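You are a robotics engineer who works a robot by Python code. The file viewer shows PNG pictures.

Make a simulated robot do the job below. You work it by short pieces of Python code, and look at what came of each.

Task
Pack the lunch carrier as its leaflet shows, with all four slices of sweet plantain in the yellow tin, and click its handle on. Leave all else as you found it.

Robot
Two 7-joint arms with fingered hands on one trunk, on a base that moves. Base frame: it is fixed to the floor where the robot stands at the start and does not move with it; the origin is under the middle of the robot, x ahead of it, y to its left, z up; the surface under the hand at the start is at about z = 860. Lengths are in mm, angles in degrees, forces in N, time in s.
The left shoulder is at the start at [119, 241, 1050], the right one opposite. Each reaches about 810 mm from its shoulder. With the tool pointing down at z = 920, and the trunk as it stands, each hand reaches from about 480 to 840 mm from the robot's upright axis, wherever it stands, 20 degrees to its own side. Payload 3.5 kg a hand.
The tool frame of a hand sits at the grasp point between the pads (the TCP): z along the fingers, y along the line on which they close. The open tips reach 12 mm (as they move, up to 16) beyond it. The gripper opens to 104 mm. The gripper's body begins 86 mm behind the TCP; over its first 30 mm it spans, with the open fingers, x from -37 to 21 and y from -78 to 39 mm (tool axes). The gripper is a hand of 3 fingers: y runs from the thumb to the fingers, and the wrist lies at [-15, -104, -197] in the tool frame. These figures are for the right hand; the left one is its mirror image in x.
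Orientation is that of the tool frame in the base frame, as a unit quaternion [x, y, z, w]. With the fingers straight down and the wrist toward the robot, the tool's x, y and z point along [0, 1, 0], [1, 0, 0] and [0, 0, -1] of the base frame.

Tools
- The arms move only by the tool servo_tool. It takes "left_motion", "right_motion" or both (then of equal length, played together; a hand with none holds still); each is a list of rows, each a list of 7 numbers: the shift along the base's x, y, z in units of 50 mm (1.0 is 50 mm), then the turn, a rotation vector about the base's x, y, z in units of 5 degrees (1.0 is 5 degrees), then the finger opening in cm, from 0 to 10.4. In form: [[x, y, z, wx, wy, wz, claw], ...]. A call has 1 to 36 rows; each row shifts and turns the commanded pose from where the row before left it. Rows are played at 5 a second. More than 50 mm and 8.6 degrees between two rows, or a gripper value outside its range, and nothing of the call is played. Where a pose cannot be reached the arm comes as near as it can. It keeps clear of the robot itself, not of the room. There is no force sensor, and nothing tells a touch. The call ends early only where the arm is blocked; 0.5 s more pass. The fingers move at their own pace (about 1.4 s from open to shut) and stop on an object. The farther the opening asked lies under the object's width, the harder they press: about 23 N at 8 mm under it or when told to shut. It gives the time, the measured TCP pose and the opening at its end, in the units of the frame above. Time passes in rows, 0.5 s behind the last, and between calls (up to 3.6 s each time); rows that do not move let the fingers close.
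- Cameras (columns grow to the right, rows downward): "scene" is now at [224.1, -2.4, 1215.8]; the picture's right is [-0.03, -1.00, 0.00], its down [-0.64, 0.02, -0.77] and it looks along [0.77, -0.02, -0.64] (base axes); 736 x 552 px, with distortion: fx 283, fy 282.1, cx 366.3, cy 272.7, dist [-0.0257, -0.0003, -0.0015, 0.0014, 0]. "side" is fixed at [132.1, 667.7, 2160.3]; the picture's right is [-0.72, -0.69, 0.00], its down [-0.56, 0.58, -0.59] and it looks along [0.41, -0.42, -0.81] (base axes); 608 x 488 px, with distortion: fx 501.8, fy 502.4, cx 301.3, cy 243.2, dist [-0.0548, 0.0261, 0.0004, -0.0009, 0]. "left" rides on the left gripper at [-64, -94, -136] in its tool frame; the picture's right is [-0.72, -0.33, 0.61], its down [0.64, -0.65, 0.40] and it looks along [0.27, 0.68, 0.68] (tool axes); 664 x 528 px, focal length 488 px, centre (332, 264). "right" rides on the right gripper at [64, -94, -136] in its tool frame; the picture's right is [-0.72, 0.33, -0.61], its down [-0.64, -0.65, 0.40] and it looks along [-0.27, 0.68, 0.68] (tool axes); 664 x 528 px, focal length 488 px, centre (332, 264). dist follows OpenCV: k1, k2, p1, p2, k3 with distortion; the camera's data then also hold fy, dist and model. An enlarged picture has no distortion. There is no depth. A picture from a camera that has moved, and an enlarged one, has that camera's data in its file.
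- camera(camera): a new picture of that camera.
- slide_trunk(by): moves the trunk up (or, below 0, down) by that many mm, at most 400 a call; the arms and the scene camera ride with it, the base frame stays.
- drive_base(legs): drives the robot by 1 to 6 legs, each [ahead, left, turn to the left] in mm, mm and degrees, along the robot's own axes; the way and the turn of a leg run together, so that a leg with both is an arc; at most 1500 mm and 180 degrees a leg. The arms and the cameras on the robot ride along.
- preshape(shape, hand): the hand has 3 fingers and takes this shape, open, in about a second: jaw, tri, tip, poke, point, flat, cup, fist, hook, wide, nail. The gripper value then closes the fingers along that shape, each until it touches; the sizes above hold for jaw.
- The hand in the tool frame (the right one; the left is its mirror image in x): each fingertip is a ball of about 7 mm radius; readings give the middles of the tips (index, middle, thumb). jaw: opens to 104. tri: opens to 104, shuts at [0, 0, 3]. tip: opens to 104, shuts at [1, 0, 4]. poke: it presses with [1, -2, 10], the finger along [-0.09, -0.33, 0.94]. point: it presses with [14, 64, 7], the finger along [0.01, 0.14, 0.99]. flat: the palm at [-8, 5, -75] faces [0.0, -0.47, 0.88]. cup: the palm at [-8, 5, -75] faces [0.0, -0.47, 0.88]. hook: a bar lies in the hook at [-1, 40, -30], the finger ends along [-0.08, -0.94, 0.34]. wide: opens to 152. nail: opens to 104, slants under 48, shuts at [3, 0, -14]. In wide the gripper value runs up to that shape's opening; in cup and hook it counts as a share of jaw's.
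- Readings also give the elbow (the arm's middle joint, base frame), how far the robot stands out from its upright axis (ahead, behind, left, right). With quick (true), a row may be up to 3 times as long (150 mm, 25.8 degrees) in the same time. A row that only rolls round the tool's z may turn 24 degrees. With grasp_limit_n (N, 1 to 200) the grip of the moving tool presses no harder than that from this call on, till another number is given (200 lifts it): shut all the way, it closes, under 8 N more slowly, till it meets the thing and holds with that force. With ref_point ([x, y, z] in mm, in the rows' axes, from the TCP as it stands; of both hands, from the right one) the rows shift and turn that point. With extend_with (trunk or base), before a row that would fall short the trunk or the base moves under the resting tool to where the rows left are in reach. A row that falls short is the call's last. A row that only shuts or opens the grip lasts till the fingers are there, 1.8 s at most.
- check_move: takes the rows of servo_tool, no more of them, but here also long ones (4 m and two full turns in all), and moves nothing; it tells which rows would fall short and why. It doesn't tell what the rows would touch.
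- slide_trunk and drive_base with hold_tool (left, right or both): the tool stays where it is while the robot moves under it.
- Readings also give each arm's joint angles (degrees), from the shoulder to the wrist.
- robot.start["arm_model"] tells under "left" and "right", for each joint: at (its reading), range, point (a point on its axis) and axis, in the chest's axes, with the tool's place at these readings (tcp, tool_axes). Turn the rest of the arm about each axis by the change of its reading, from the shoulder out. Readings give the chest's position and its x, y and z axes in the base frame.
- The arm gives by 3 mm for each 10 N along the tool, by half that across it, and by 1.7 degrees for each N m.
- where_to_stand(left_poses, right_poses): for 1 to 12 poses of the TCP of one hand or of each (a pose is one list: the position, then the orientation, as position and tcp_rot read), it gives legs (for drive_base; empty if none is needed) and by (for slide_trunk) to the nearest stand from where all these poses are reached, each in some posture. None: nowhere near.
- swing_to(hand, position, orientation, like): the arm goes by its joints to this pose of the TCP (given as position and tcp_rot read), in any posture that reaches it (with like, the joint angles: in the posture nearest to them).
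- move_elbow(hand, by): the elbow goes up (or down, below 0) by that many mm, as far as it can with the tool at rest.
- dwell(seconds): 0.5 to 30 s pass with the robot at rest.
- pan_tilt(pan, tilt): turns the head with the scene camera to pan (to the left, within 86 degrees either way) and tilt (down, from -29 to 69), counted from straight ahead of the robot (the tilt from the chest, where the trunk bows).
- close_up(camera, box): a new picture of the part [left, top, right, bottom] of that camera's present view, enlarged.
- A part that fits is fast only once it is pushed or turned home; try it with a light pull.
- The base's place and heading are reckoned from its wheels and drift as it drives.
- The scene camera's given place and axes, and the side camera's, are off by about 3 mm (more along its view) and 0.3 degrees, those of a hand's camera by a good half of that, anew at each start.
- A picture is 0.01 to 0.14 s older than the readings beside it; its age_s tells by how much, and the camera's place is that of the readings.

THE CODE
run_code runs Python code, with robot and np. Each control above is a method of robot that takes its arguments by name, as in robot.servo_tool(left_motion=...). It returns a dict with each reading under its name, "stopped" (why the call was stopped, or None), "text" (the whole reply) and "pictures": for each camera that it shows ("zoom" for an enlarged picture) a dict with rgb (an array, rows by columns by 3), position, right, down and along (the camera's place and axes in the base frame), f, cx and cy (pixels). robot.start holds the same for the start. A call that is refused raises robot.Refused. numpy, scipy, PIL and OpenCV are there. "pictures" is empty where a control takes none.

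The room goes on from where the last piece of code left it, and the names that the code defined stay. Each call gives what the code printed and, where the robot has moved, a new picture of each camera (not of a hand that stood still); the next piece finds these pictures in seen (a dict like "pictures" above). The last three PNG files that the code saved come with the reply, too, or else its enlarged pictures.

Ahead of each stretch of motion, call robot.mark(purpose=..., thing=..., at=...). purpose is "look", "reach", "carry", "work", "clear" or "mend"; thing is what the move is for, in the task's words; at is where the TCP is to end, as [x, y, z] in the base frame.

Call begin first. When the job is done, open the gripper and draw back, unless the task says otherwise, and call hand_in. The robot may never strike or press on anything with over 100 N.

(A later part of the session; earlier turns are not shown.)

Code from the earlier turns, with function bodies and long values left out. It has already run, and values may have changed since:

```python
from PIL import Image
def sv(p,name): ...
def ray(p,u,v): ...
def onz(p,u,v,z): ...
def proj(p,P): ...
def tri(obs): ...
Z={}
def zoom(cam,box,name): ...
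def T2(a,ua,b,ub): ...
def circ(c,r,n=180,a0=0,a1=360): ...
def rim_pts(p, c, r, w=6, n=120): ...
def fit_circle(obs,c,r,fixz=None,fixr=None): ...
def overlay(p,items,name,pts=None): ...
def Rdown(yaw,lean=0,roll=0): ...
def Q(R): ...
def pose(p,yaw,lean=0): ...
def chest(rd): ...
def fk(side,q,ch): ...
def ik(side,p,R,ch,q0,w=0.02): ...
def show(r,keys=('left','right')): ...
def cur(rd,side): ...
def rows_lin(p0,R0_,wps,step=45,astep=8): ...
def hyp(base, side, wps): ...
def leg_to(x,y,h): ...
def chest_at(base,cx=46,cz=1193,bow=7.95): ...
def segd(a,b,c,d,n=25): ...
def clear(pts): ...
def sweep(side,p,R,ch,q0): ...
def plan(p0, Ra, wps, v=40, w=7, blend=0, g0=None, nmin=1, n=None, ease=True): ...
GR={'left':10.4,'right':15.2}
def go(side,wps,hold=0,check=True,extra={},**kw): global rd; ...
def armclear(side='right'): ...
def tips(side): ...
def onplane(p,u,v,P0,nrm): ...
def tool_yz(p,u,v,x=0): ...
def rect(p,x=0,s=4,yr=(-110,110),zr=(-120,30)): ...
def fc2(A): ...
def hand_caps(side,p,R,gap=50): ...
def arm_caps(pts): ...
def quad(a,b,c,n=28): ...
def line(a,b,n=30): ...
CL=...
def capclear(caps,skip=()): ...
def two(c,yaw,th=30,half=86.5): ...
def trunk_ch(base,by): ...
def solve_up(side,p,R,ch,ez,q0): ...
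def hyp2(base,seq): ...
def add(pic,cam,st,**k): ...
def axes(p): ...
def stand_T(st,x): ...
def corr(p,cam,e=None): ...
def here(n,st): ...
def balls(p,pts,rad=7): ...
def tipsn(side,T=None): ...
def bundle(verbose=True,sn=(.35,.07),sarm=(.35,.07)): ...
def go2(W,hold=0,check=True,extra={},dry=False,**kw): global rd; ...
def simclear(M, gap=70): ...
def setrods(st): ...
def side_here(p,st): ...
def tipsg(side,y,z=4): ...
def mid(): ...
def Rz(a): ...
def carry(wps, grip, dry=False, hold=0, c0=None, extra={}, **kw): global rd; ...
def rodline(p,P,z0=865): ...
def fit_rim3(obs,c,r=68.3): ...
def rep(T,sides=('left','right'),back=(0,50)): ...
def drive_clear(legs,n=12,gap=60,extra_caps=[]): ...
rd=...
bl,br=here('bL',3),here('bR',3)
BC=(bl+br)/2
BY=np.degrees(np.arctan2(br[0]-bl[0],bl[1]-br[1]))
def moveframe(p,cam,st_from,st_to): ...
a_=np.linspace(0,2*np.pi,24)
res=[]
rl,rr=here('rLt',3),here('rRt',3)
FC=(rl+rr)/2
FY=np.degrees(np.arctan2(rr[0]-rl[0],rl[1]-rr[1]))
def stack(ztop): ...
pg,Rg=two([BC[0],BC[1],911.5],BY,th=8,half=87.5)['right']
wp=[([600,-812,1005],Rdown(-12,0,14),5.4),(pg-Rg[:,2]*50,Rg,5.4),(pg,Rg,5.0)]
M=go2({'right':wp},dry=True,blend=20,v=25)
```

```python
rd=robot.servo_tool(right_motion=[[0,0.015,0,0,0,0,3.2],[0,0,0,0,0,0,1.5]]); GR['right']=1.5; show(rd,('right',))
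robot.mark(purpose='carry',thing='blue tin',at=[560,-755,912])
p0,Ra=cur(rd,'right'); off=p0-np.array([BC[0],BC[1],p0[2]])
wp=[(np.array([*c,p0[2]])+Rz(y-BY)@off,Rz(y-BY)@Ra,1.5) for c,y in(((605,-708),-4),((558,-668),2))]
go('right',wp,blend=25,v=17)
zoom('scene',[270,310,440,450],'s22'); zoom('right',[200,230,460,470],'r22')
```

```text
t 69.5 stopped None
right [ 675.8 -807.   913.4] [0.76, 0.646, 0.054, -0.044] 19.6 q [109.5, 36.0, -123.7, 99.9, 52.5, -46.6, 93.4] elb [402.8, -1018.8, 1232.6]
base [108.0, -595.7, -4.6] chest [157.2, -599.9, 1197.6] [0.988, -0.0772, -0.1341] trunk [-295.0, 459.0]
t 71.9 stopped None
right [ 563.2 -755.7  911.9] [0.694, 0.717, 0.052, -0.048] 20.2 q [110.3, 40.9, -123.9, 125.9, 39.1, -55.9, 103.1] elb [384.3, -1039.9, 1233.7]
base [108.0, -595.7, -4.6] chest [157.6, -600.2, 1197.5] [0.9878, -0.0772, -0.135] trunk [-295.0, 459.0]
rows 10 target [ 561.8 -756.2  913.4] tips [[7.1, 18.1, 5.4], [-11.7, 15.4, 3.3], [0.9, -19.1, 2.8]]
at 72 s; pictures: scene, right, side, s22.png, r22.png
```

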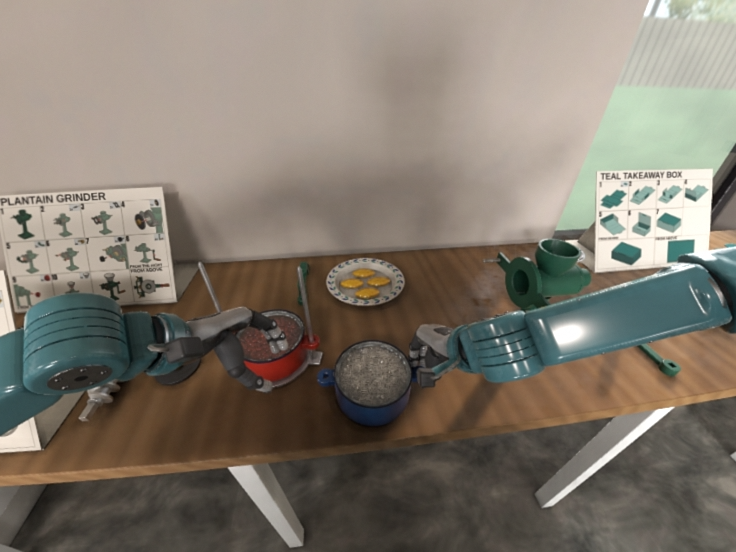

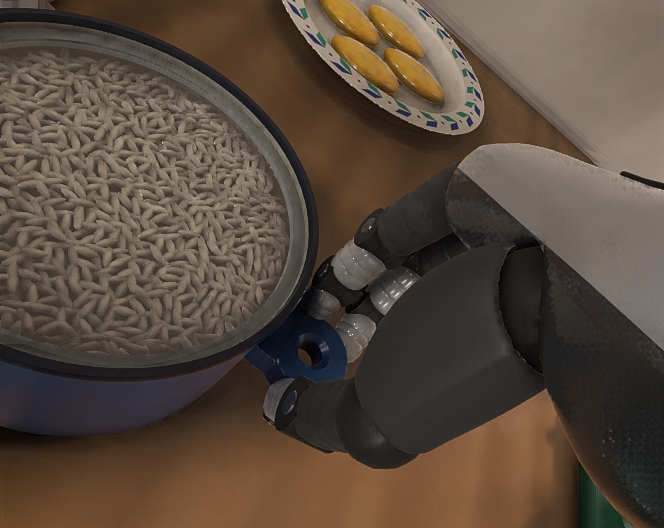

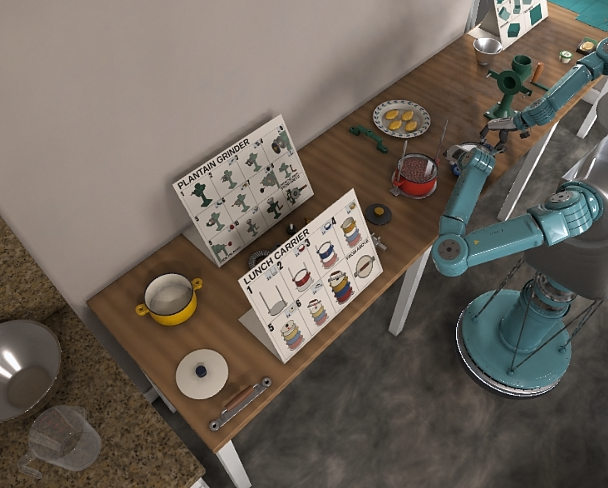

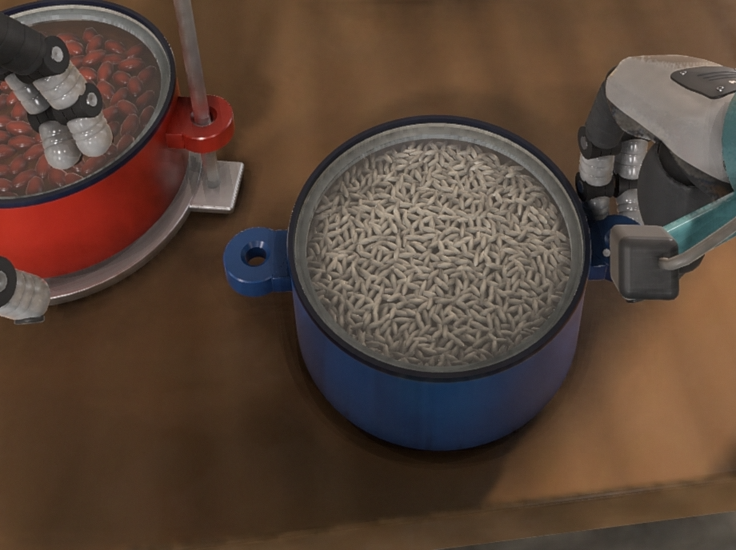

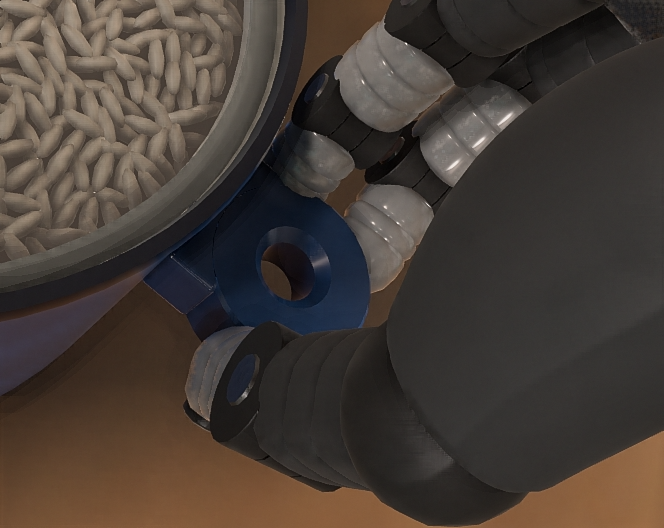

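```python
bl=onz(corr(Z['s22'],'scene'),254,253,915); br=onz(corr(Z['r22'],'right'),293,266,915); print(bl,br,np.linalg.norm(bl-br))
cs=corr(Z['s22'],'scene'); xx=np.r_[((bl+br)/2)[:2],926.6,68.4]
for w in (6,4): pts=rim_pts(cs,xx[:3],xx[3],w=w); xx,e=fit_circle([(cs,pts)],xx[:3],xx[3],fixz=926.6)
print(xx,e,len(pts))
BC=(bl+br)/2; BY=np.degrees(np.arctan2(br[0]-bl[0],bl[1]-br[1])); print(BC,BY)
for dy in (0,6,10):
    T={'left':(bl*[1,1,0]+[0,0,911.5],Rdown(BY+dy,0,-30)),'right':(br*[1,1,0]+[0,0,911.5],Rdown(BY,0,30))}
    print(dy,[[sorted(capclear(hand_caps(s,T[s][0]-T[s][1][:,2]*bk,T[s][1],48),('wall','leaf1','leaf2')).items(),key=lambda a:a[1])[:2] for bk in(0,35)] for s in T])
```

```text
[ 580.6 -582.1  915. ] [ 564.  -754.2  915. ] 172.9503991477955
[ 569.4 -667.7  926.6   69.6] 0.9512587100831666 109
[ 572.3 -668.2  915. ] -5.510759436555685
0 [[[('stack', 10), ('rodR', 14)], [('rodR', 15), ('stack', 18)]], [[('pins', 61), ('grinder', 129)], [('pins', 52), ('grinder', 116)]]]
6 [[[('stack', 10), ('rodR', 18)], [('rodR', 17), ('stack', 17)]], [[('pins', 61), ('grinder', 129)], [('pins', 52), ('grinder', 116)]]]
10 [[[('stack', 9), ('rodR', 20)], [('stack', 17), ('rodR', 19)]], [[('pins', 61), ('grinder', 129)], [('pins', 52), ('grinder', 116)]]]
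at 72 s; pictures: none, as the robot has not moved
```

```python
p0,Ra=cur(rd,'right')
cn=br+Rz(8)@(BC-br); Tb=two([cn[0],cn[1],911.5],BY+8,half=86.5); pg,Rg=Tb['left']
W={'right':[(p0+[0,0,0],Rz(8.5)@Ra,1.5)],'left':[(pg-Rg[:,2]*48,Rg,5.0)]}
M=go2(W,dry=True,v=18,w=3); simclear({'left_motion':M['left_motion']},54)
go2(W,v=18,w=3)
zoom('scene',[270,310,440,450],'s23'); zoom('right',[200,230,460,470],'r23'); zoom('left',[300,230,560,470],'l23')
```

```text
left {'rodL': 119, 'rodR': 42, 'leaf1': 166, 'leaf2': 440, 'grinder': 383, 'wall': 466, 'pins': 350, 'stack': 32} q [ 49.  41. -55. 135.  29. -80.  90.] elbow [ 381. -195. 1023.]
t 74.2 stopped None
left [ 555.3 -556.5  953.8] [0.669, 0.697, -0.179, 0.186] 49.9 q [49.1, 41.4, -54.6, 134.8, 29.1, -80.5, 89.8] elb [381.2, -189.4, 1026.3]
right [ 562.7 -755.8  911.9] [0.641, 0.764, 0.045, -0.054] 20.2 q [112.6, 42.2, -126.7, 124.4, 40.7, -47.1, 94.6] elb [378.7, -1045.1, 1240.2]
base [108.0, -595.7, -4.6] chest [157.6, -600.1, 1197.9] [0.9879, -0.0772, -0.1347] trunk [-295.0, 459.0]
right err [-0.5 -0.1  0. ] [-0.1  0.5 -0.3] tips [[7.0, 18.7, 5.4], [-11.7, 15.4, 3.3], [0.9, -19.1, 2.8]]
left err [-0.1  0.9  0.7] [ 0.1  0.  -0.2] tips [[-5.9, 32.2, 3.8], [10.8, 32.6, 5.0], [-0.1, -32.9, 3.2]]
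at 74 s; pictures: scene, right, left, side, s23.png, r23.png, l23.png
```

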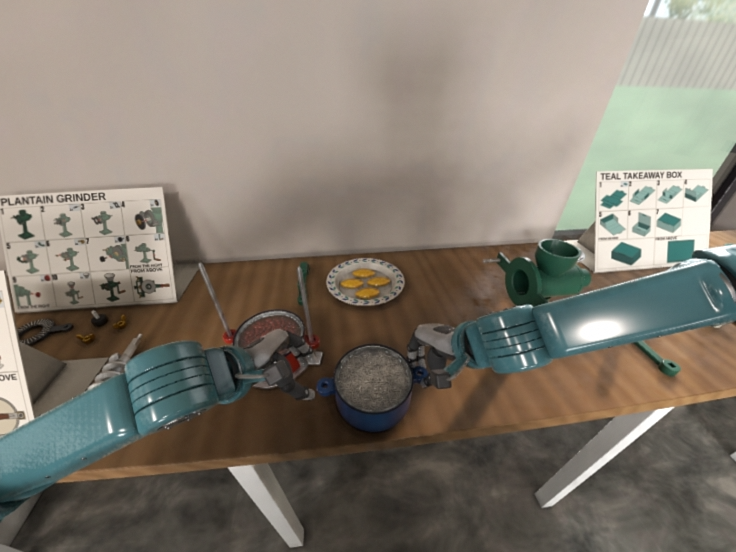

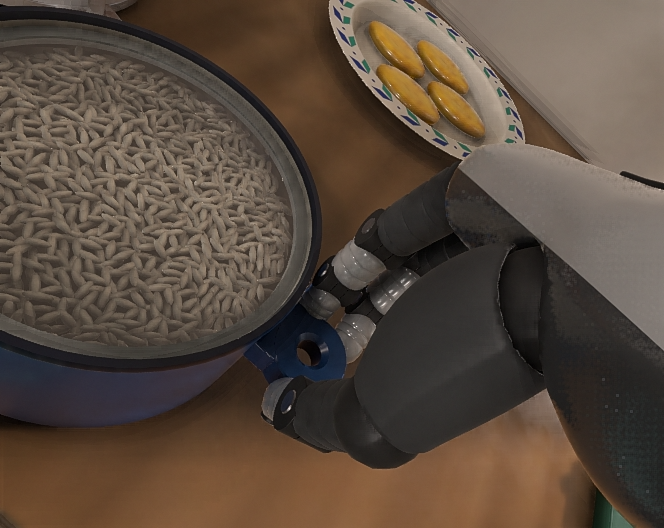

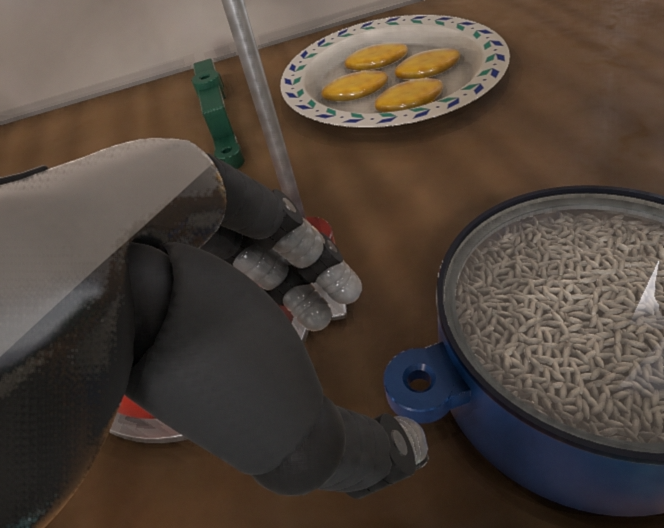

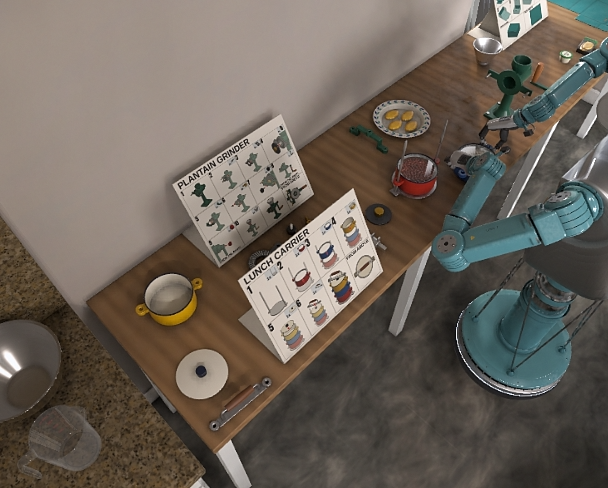

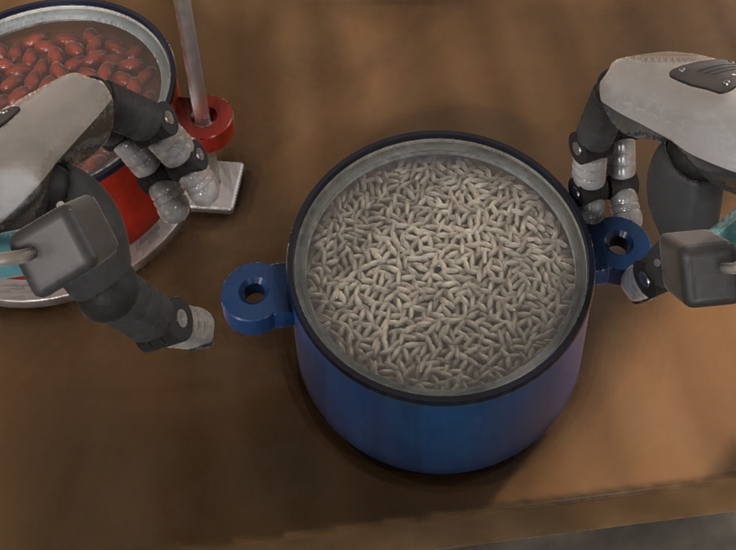

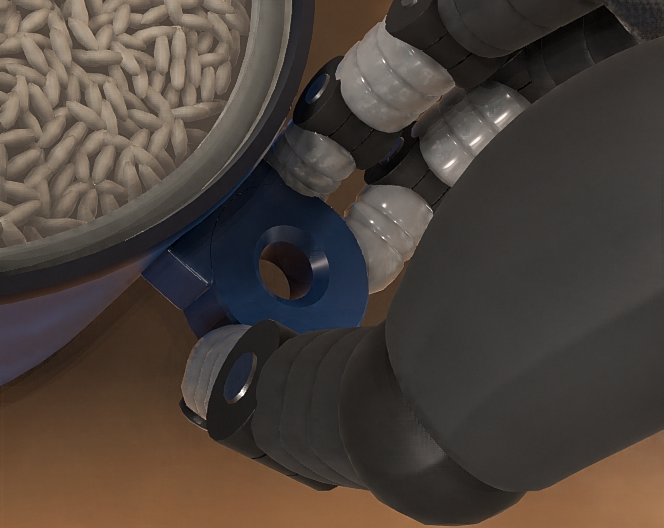

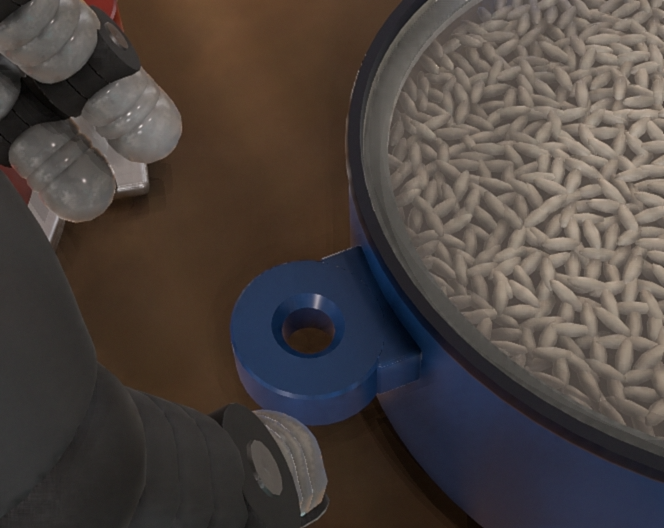

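```python
bl=onz(corr(Z['l23'],'left'),308,325,915); br=onz(corr(Z['r23'],'right'),292,265,915); cs=corr(Z['s23'],'scene')
print(bl,br,np.linalg.norm(bl-br),onz(cs,253,291,915),onz(cs,618,243,915))
BC=(bl+br)/2; BY=np.degrees(np.arctan2(br[0]-bl[0],bl[1]-br[1])); print(BC,BY)
Tb=two([BC[0],BC[1],911.5],BY,half=86.5)
robot.mark(purpose='reach',thing='blue tin',at=Tb['left'][0].round().tolist())
M=go2({s:[(*Tb[s],4.6)] for s in Tb},v=14,w=5.5,dry=True)
# the right hand opens before it tilts
M['right_motion']=[[0,0,0,0,0,0,4.6]]*2+plan(*cur(rd,'right'),[(*Tb['right'],4.6)],n=5)
M['left_motion']=plan(*cur(rd,'left'),[(*Tb['left'],4.6)],n=7)
simclear(M,46); t=robot.check_move(**M)['text']; print(t[:30])
rd=robot.servo_tool(**M); GR.update(left=4.6,right=4.6); show(rd); print(Tb['left'][0],Tb['right'][0])
zoom('left',[200,230,460,470],'l24'); zoom('right',[200,230,460,470],'r24')
print(onz(corr(seen['left'],'left'),300,300,915))
```

```text
[ 562.1 -581.   915. ] [ 563.5 -753.   915. ] 171.9736425504301 [ 561.1 -581.1  915. ] [ 561.9 -752.5  915. ]
[ 562.8 -667.   915. ] 0.45805795421537554
left {'rodL': 143, 'rodR': 37, 'leaf1': 167, 'leaf2': 446, 'grinder': 369, 'wall': 461, 'pins': 334, 'stack': 20} q [ 46.  38. -59. 128.  23. -74.  88.] elbow [ 377. -211. 1005.]
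right {'rodL': 347, 'rodR': 175, 'leaf1': 615, 'leaf2': 614, 'grinder': 118, 'wall': 455, 'pins': 51, 'stack': 167} q [ 101.   55. -120.  124.   31.  -34.  108.] elbow [  335. -1087.  1192.]
every row is in reach
left fin
t 76.1 stopped None
left [ 563.9 -579.3  912.5] [0.677, 0.688, -0.181, 0.187] 45.2 q [45.5, 37.4, -59.0, 127.4, 22.2, -73.9, 88.1] elb [375.1, -210.5, 1008.1]
right [ 562.8 -752.4  911.8] [0.676, 0.691, 0.18, -0.182] 45.4 q [99.9, 54.4, -119.2, 123.1, 30.9, -33.6, 106.5] elb [334.9, -1088.0, 1190.3]
base [108.0, -595.7, -4.6] chest [156.4, -601.1, 1200.8] [0.9883, -0.0772, -0.1317] trunk [-295.0, 459.0]
[ 562.1 -580.5  911.5] [ 563.5 -753.5  911.5]
[ 624.7 -544.   915. ]
at 76 s; pictures: scene, right, left, side, l24.png, r24.png
```

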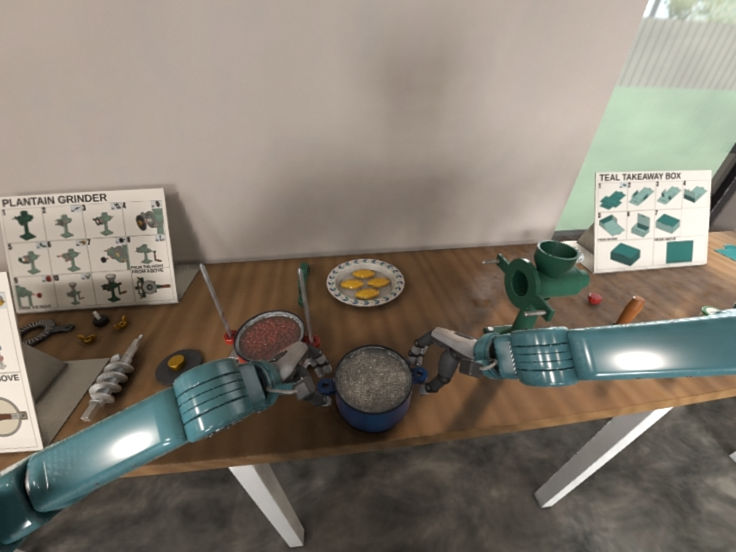

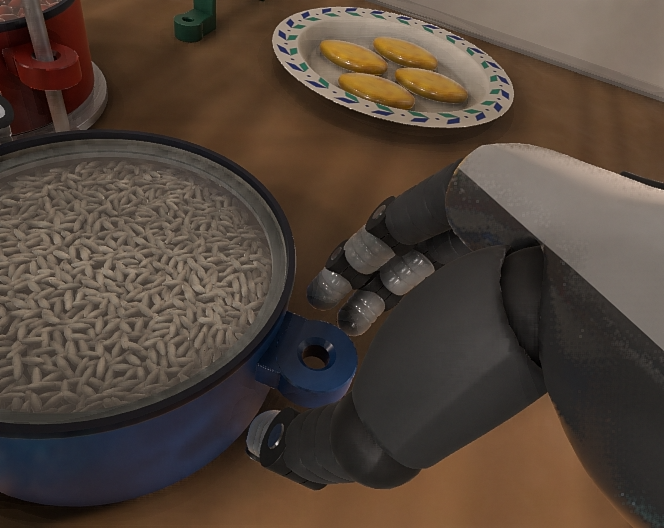

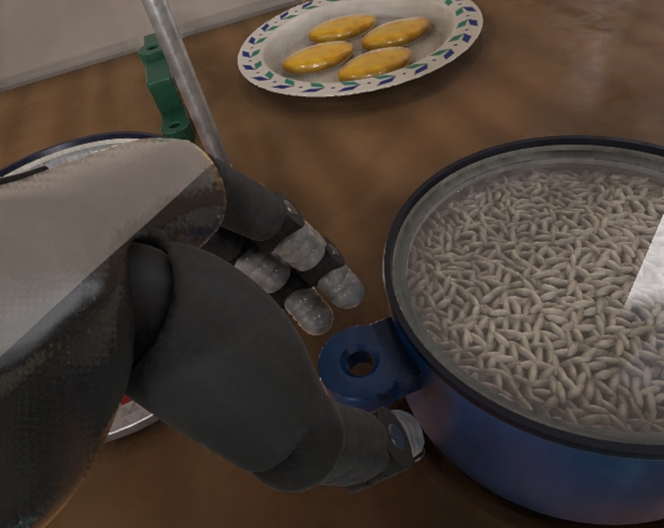

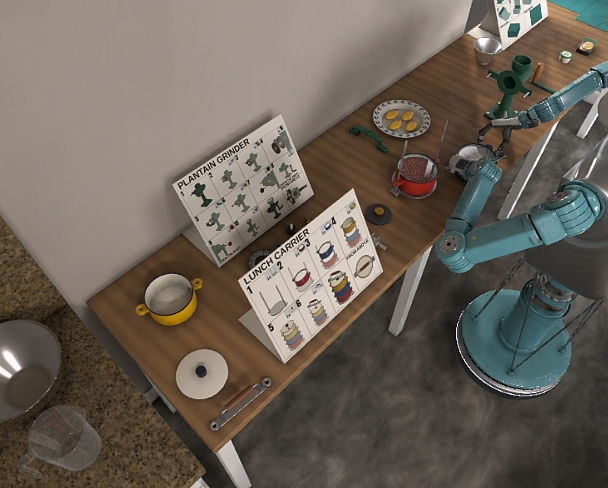

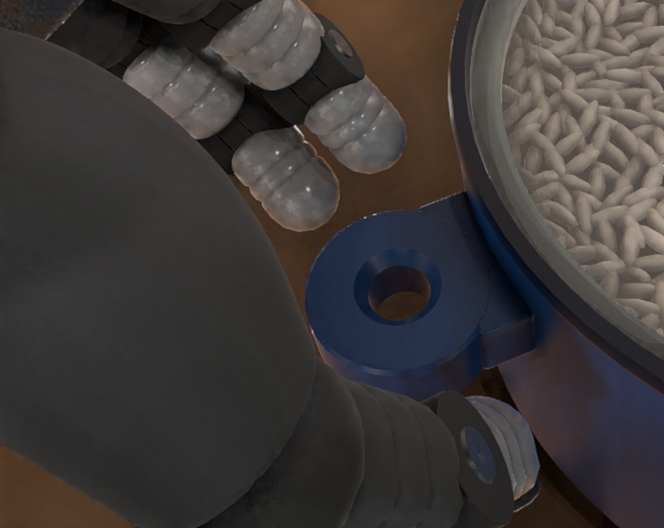

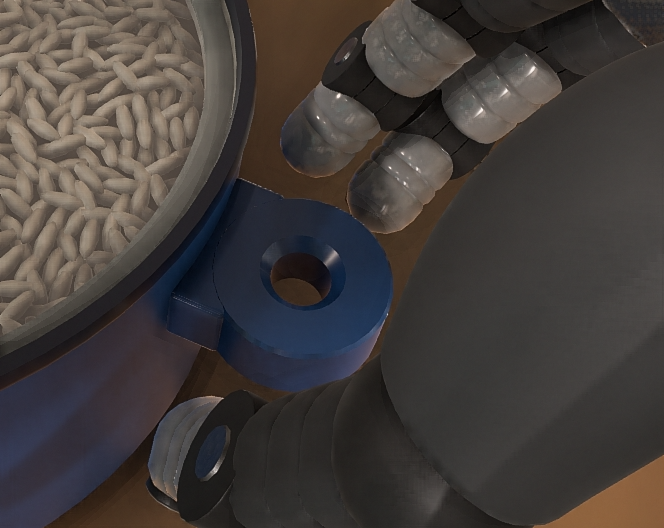

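```python
rd=robot.servo_tool(left_motion=[[-0.03,-0.01,-0.02,0,0,0,3.4],[0,0,0,0,0,0,1.4],[0,0,0,0,0,0,1.4]],right_motion=[[0,-0.036,-0.005,0,0,0,3.4],[0,0,0,0,0,0,1.4],[0,0,0,0,0,0,1.4]])
GR.update(left=1.4,right=1.4); show(rd); G0={s:cur(rd,s) for s in('left','right')}; print(mid())
zoom('left',[200,230,460,470],'l25'); zoom('right',[200,230,460,470],'r25')
robot.mark(purpose='carry',thing='blue tin',at=[660,-558,980])
c,y=mid()
carry([(c+[0,0,40],0)],1.4,v=14)
zoom('left',[200,230,460,470],'l26'); zoom('right',[200,230,460,470],'r26')
Image.fromarray(np.vstack([np.hstack([Z['l25']['rgb'],Z['r25']['rgb']]),np.hstack([Z['l26']['rgb'],Z['r26']['rgb']])])).save('a.png')
c,y=mid(); dy=FY-BY
wp=[([565,-664,1150],dy*0.05),([590,-620,1182],dy*0.35),([660,-500,1182],dy),([FC[0],FC[1],1168],dy),([FC[0],FC[1],1125],dy)]
M=carry(wp,1.4,dry=True,v=24,w=3.2,blend=22); print(len(M['left_motion'])); simclear(M,30)
cc=c.copy()
for l,r in zip(M['left_motion'],M['right_motion']):
    cc=cc+(np.array(l[:3])+np.array(r[:3]))*25
    print(cc.round(), round(min(np.hypot(*(cc-rl)[:2]),np.hypot(*(cc-rr)[:2]))-71-4.5), round(cc[2]-51.5-1100), end=' | ')
print(robot.check_move(**M)['text'])
```

```text
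t 78.3 stopped None
left [ 561.3 -582.6  910.4] [0.68, 0.686, -0.181, 0.185] 25.5 q [45.2, 37.4, -59.2, 127.6, 21.9, -73.7, 88.0] elb [375.3, -211.4, 1007.4]
right [ 562.9 -755.   912. ] [0.677, 0.69, 0.18, -0.181] 23.3 q [100.1, 54.7, -119.3, 123.0, 31.2, -33.4, 106.1] elb [335.8, -1090.8, 1193.2]
base [108.0, -595.7, -4.6] chest [156.3, -601.4, 1200.8] [0.9883, -0.0772, -0.1317] trunk [-295.0, 459.0]
(array([ 562.1, -668.8,  911.2]), np.float64(0.53173210760663))
t 79.6 stopped None
left [ 562.8 -582.2  950.7] [0.679, 0.687, -0.181, 0.185] 25.4 q [50.0, 36.7, -56.7, 130.7, 27.5, -80.0, 88.3] elb [391.8, -215.8, 1019.3]
right [ 562.6 -754.8  951.3] [0.678, 0.689, 0.182, -0.182] 23.0 q [109.2, 55.6, -121.6, 126.4, 39.7, -34.5, 103.7] elb [329.3, -1089.1, 1219.8]
base [108.0, -595.7, -4.6] chest [157.5, -599.9, 1199.2] [0.9882, -0.0772, -0.1326] trunk [-295.0, 459.0]
rows 5 mid (array([ 562.7, -668.5,  951. ]), np.float64(-0.066391371806995)) span 172.6
22
left {'rodL': 15, 'rodR': 38, 'leaf1': 144, 'leaf2': 310, 'grinder': 351, 'wall': 328, 'pins': 316, 'stack': 50} q [ 69.  45. -25.  92.  76. -86.  32.] elbow [ 417. -173. 1112.]
right {'rodL': 155, 'rodR': 14, 'leaf1': 432, 'leaf2': 469, 'grinder': 122, 'wall': 370, 'pins': 58, 'stack': 173} q [ 131.   10. -113.   95.   77.  -48.  114.] elbow [ 413. -889. 1354.]
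[ 563. -668.  961.] 72 -190 | [ 563. -668.  981.] 71 -170 | [ 563. -667. 1004.] 71 -147 | [ 564. -667. 1028.] 70 -124 | [ 564. -666. 1051.] 70 -101 | [ 564. -666. 1074.] 69 -78 | [ 564. -665. 1097.] 69 -54 | [ 565. -665. 1120.] 68 -31 | [ 566. -662. 1142.] 65 -9 | [ 572. -651. 1159.] 53 7 | [ 582. -635. 1171.] 34 20 | [ 592. -617. 1180.] 15 28 | [ 603. -597. 1182.] -6 31 | [ 615. -577. 1182.] -26 31 | [ 627. -557. 1182.] -42 31 | [ 638. -537. 1182.] -45 31 | [ 650. -517. 1182.] -33 30 | [ 662. -498. 1179.] -15 27 | [ 673. -481. 1170.] 2 18 | [ 678. -474. 1153.] 10 1 | [ 678. -474. 1134.] 10 -17 | [ 678. -474. 1125.] 10 -26 | every row is in reach
left fingertips at the last pose, as now bent (base frame): [[713.0, -399.0, 1125.0], [716.0, -384.0, 1116.0], [678.0, -386.0, 1123.0]]
right fingertips at the last pose, as now bent (base frame): [[680.0, -554.0, 1125.0], [674.0, -569.0, 1117.0], [642.0, -553.0, 1123.0]]
at 80 s; pictures: scene, right, left, side, l26.png, r26.png, a.png
```

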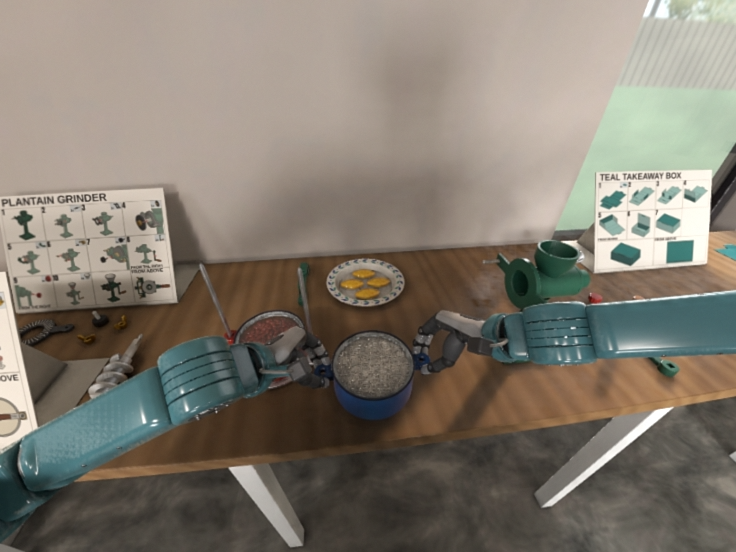

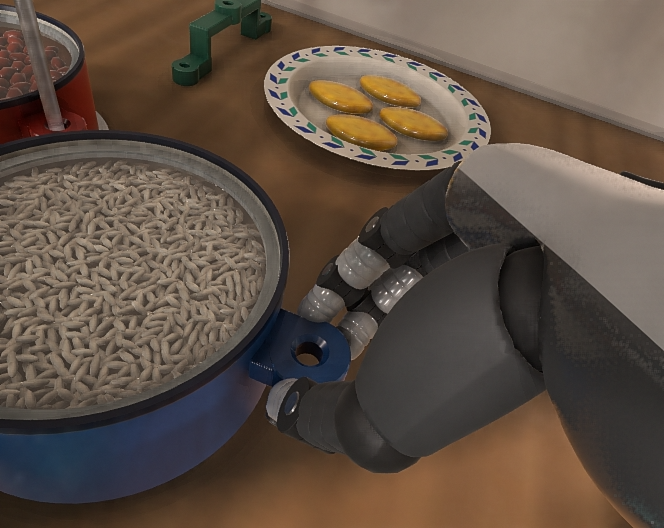

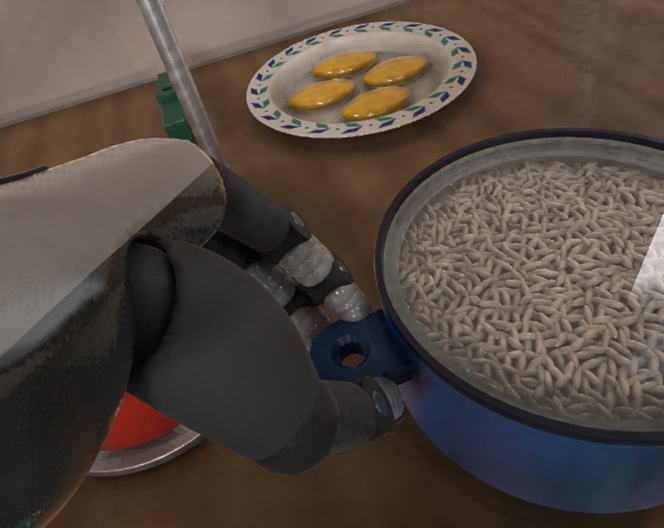

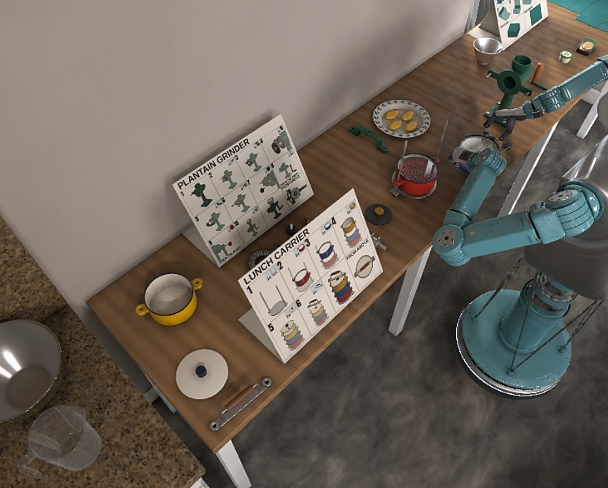

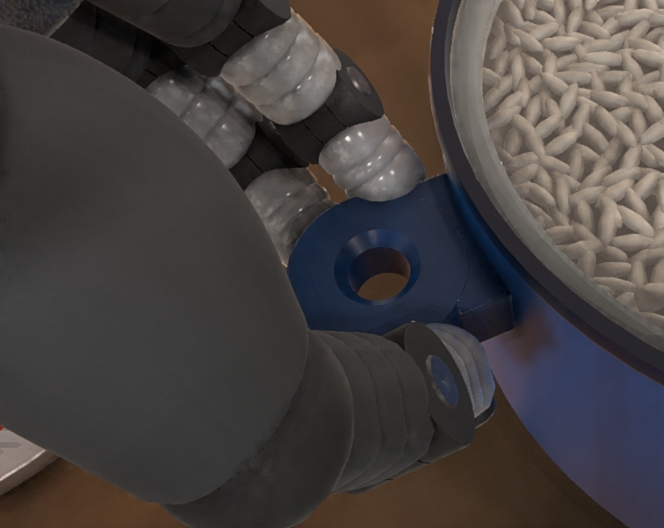

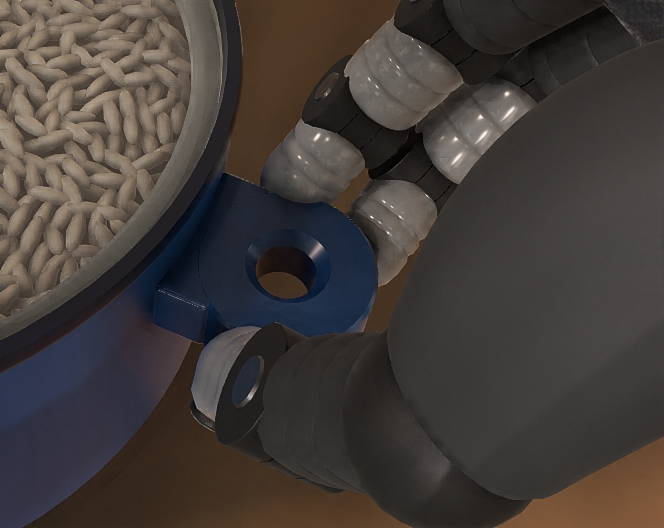

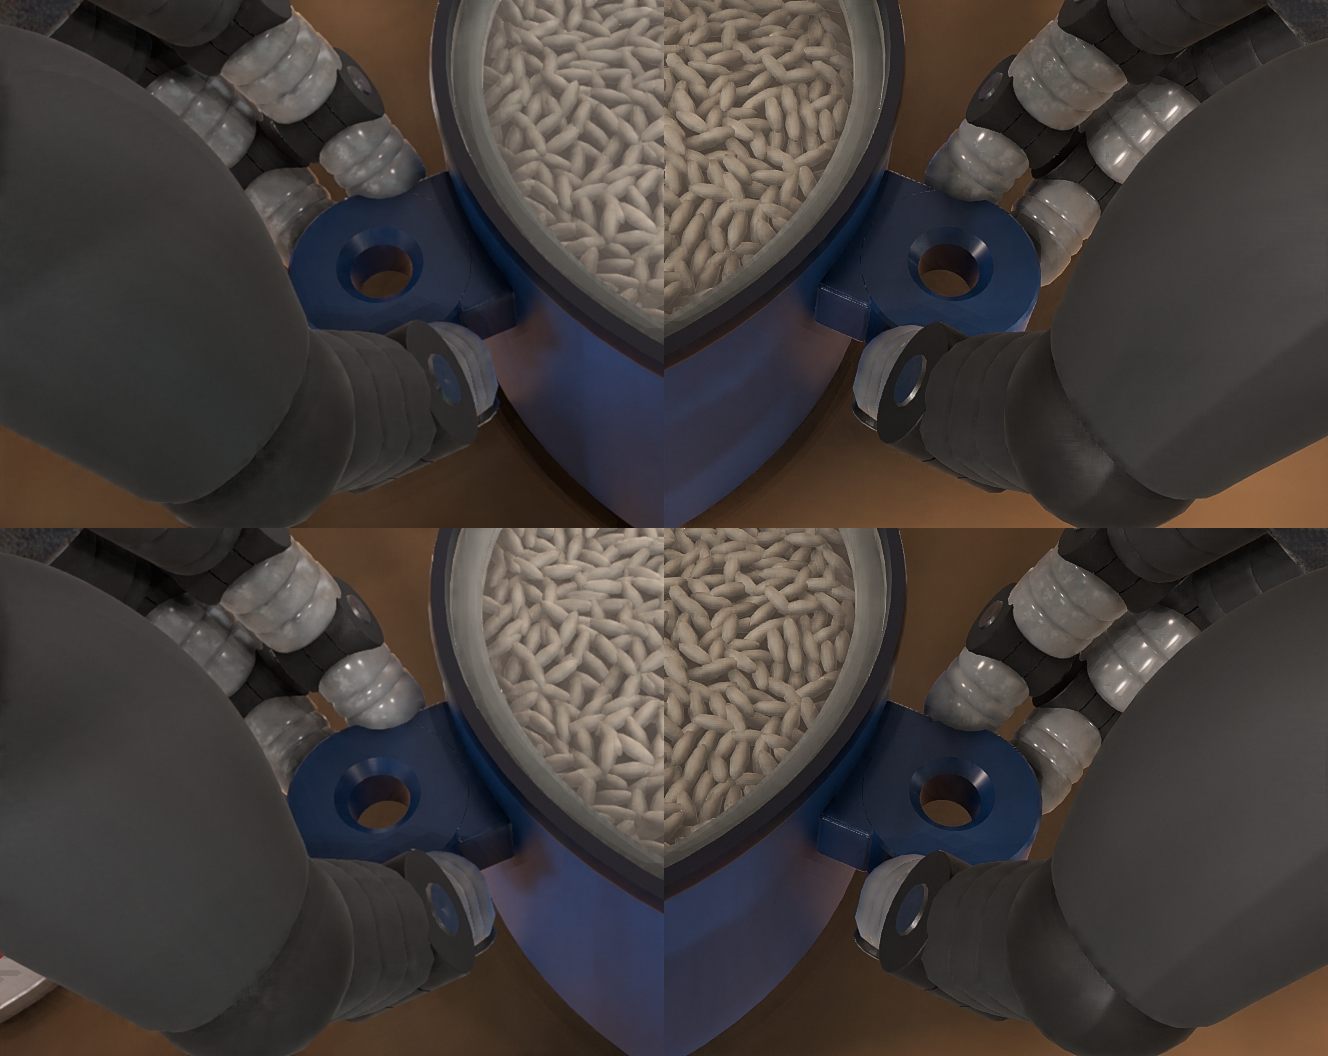

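```python
carry(wp,1.4,v=24,w=3.2,blend=22)
zoom('left',[230,250,480,528],'l27'); zoom('right',[185,250,435,528],'r27'); zoom('scene',[170,180,370,340],'s27')
```

```text
t 85.2 stopped None
left [ 695.4 -387.7 1124.9] [0.749, 0.61, -0.202, 0.163] 24.7 q [69.7, 47.6, -28.1, 92.6, 78.4, -83.9, 33.0] elb [412.0, -165.3, 1121.4]
right [ 659.9 -556.8 1124.3] [0.749, 0.611, 0.2, -0.16] 23.1 q [131.6, 9.7, -114.4, 95.1, 77.5, -47.0, 114.8] elb [410.6, -886.4, 1356.8]
base [108.0, -595.7, -4.6] chest [157.4, -599.7, 1199.6] [0.9882, -0.0772, -0.1323] trunk [-295.0, 459.0]
rows 22 mid (array([ 677.6, -472.2, 1124.6]), np.float64(-11.856209391550182)) span 172.8
at 85 s; pictures: scene, right, left, side, l27.png, r27.png, s27.png
```

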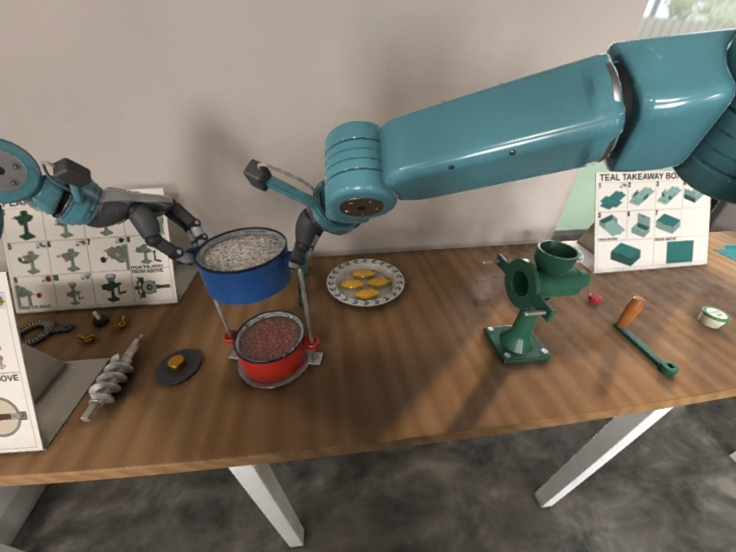

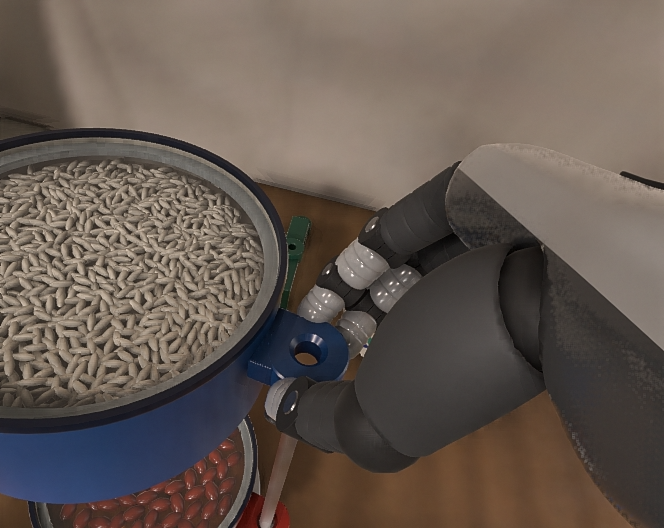

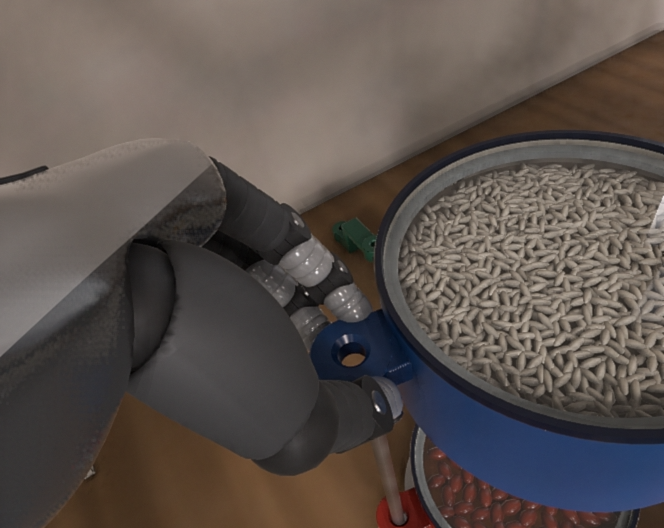

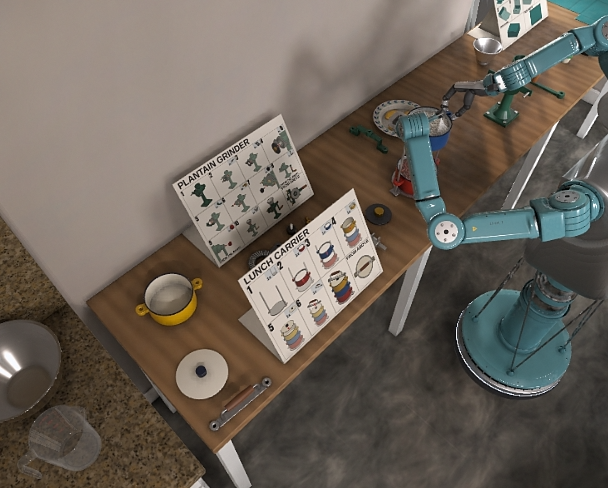

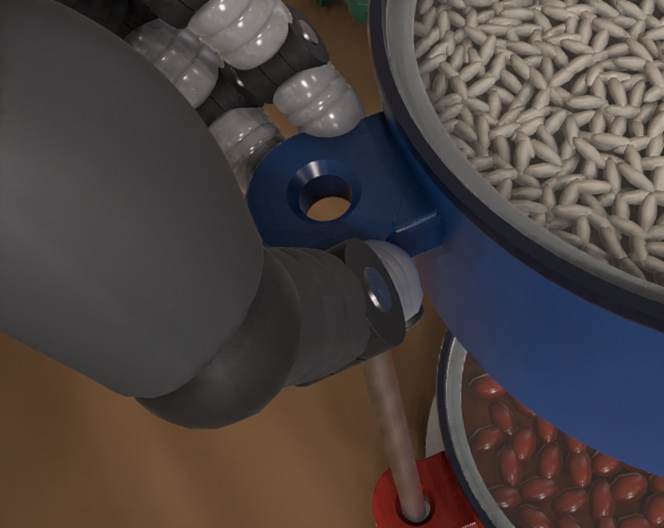

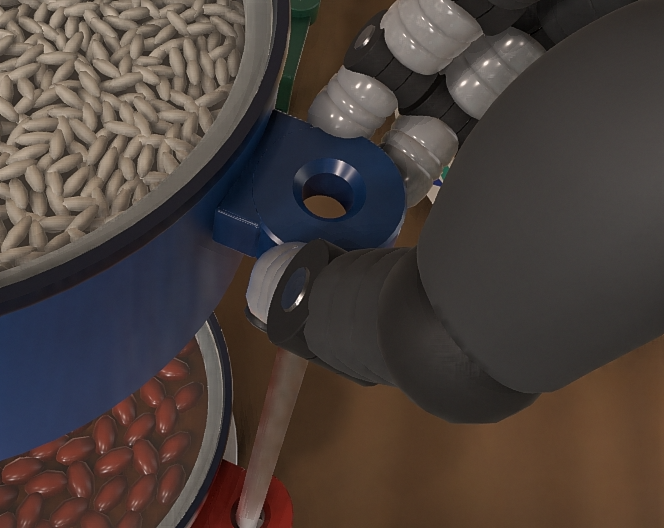

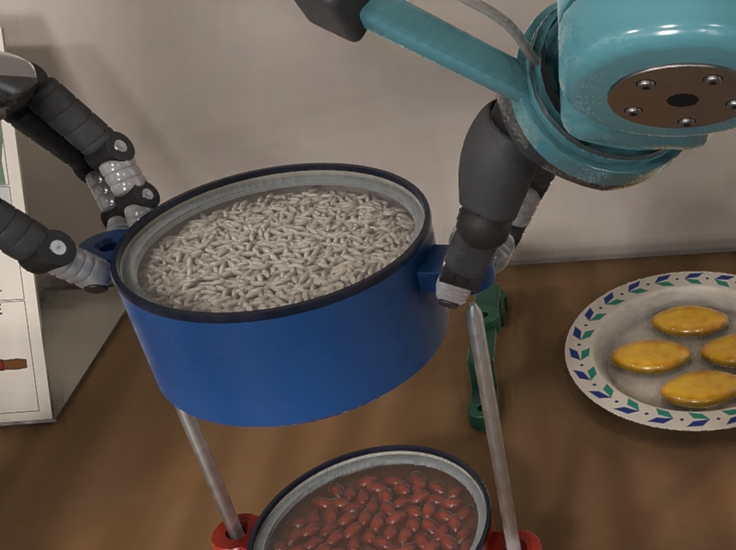

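```python
cl,cr,cs=corr(Z['l27'],'left'),corr(Z['r27'],'right'),corr(Z['s27'],'scene')
hl,hr=onz(cl,324,190,cur(rd,'left')[0][2]+4.3),onz(cr,329,189,cur(rd,'right')[0][2]+3.0); print('holes',hl,hr,np.linalg.norm(hl-hr))
print('rods fit',rl,rr,'by red ears',onz(cl,415,510,923),onz(cr,250,520,923),'scene tip',onz(cs,473,307,1100.4))
overlay(cl,[rodline(cl,rl,923)],'a.png'); overlay(cr,[rodline(cr,rr,923)],'b.png')
```

```text
holes [ 696.3 -387.5 1129.2] [ 661.6 -556.4 1127.3] 172.4033038713927
rods fit [ 696.4 -389.6 1100.4] [ 660.3 -557.7 1100.4] by red ears [ 696.1 -389.5  923. ] [ 659.8 -559.3  923. ] scene tip [ 658.2 -558.  1100.4]
at 85 s; pictures: a.png, b.png
```

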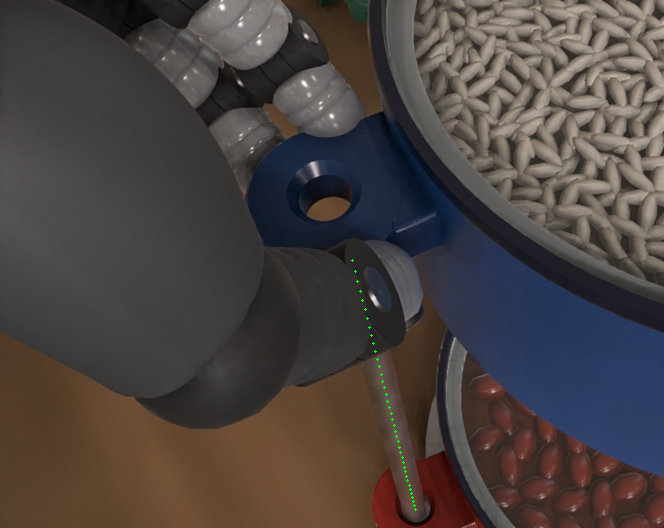

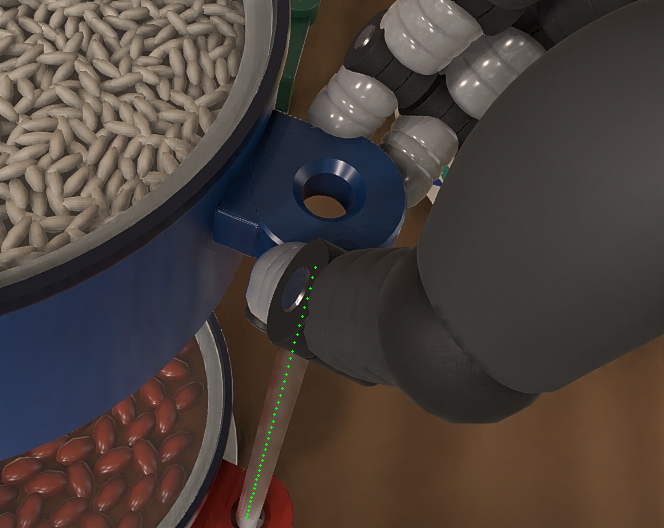

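```python
robot.mark(purpose='work',thing='blue tin',at=[660,-558,981])
pl,pr_=cur(rd,'left')[0],cur(rd,'right')[0]
go2({'left':[(pl+[-0.2,-2,-10],None,1.4),(pl+[-0.2,-2,-23.5],None,1.4)],'right':[(pr_+[-1.6,-2,-9.5],None,1.4),(pr_+[-1.6,-2,-22.5],None,1.4)]},v=8)
zoom('left',[290,290,430,430],'l28'); zoom('right',[240,290,380,430],'r28')
```

```text
t 86.7 stopped None
left [ 695.4 -389.8 1101. ] [0.748, 0.611, -0.2, 0.162] 24.7 q [66.1, 48.1, -28.0, 94.1, 77.5, -81.2, 32.7] elb [402.2, -162.4, 1109.0]
right [ 658.4 -558.9 1101.8] [0.75, 0.61, 0.2, -0.16] 23.1 q [130.4, 9.5, -116.4, 96.9, 73.4, -45.6, 119.0] elb [414.9, -885.6, 1348.1]
base [108.0, -595.7, -4.6] chest [157.5, -599.7, 1199.2] [0.9882, -0.0772, -0.1326] trunk [-295.0, 459.0]
left err [ 0.2 -0.1 -0.4] [ 0.2 -0.1  0.2] tips [[-5.5, 18.3, 2.9], [11.7, 20.5, 3.1], [1.3, -16.5, 2.0]]
right err [ 0.1 -0.1  0. ] [ 0.   0.  -0.2] tips [[6.6, 18.9, 4.3], [-11.2, 16.7, 2.5], [0.8, -19.5, 1.9]]
at 87 s; pictures: scene, right, left, side, l28.png, r28.png
```

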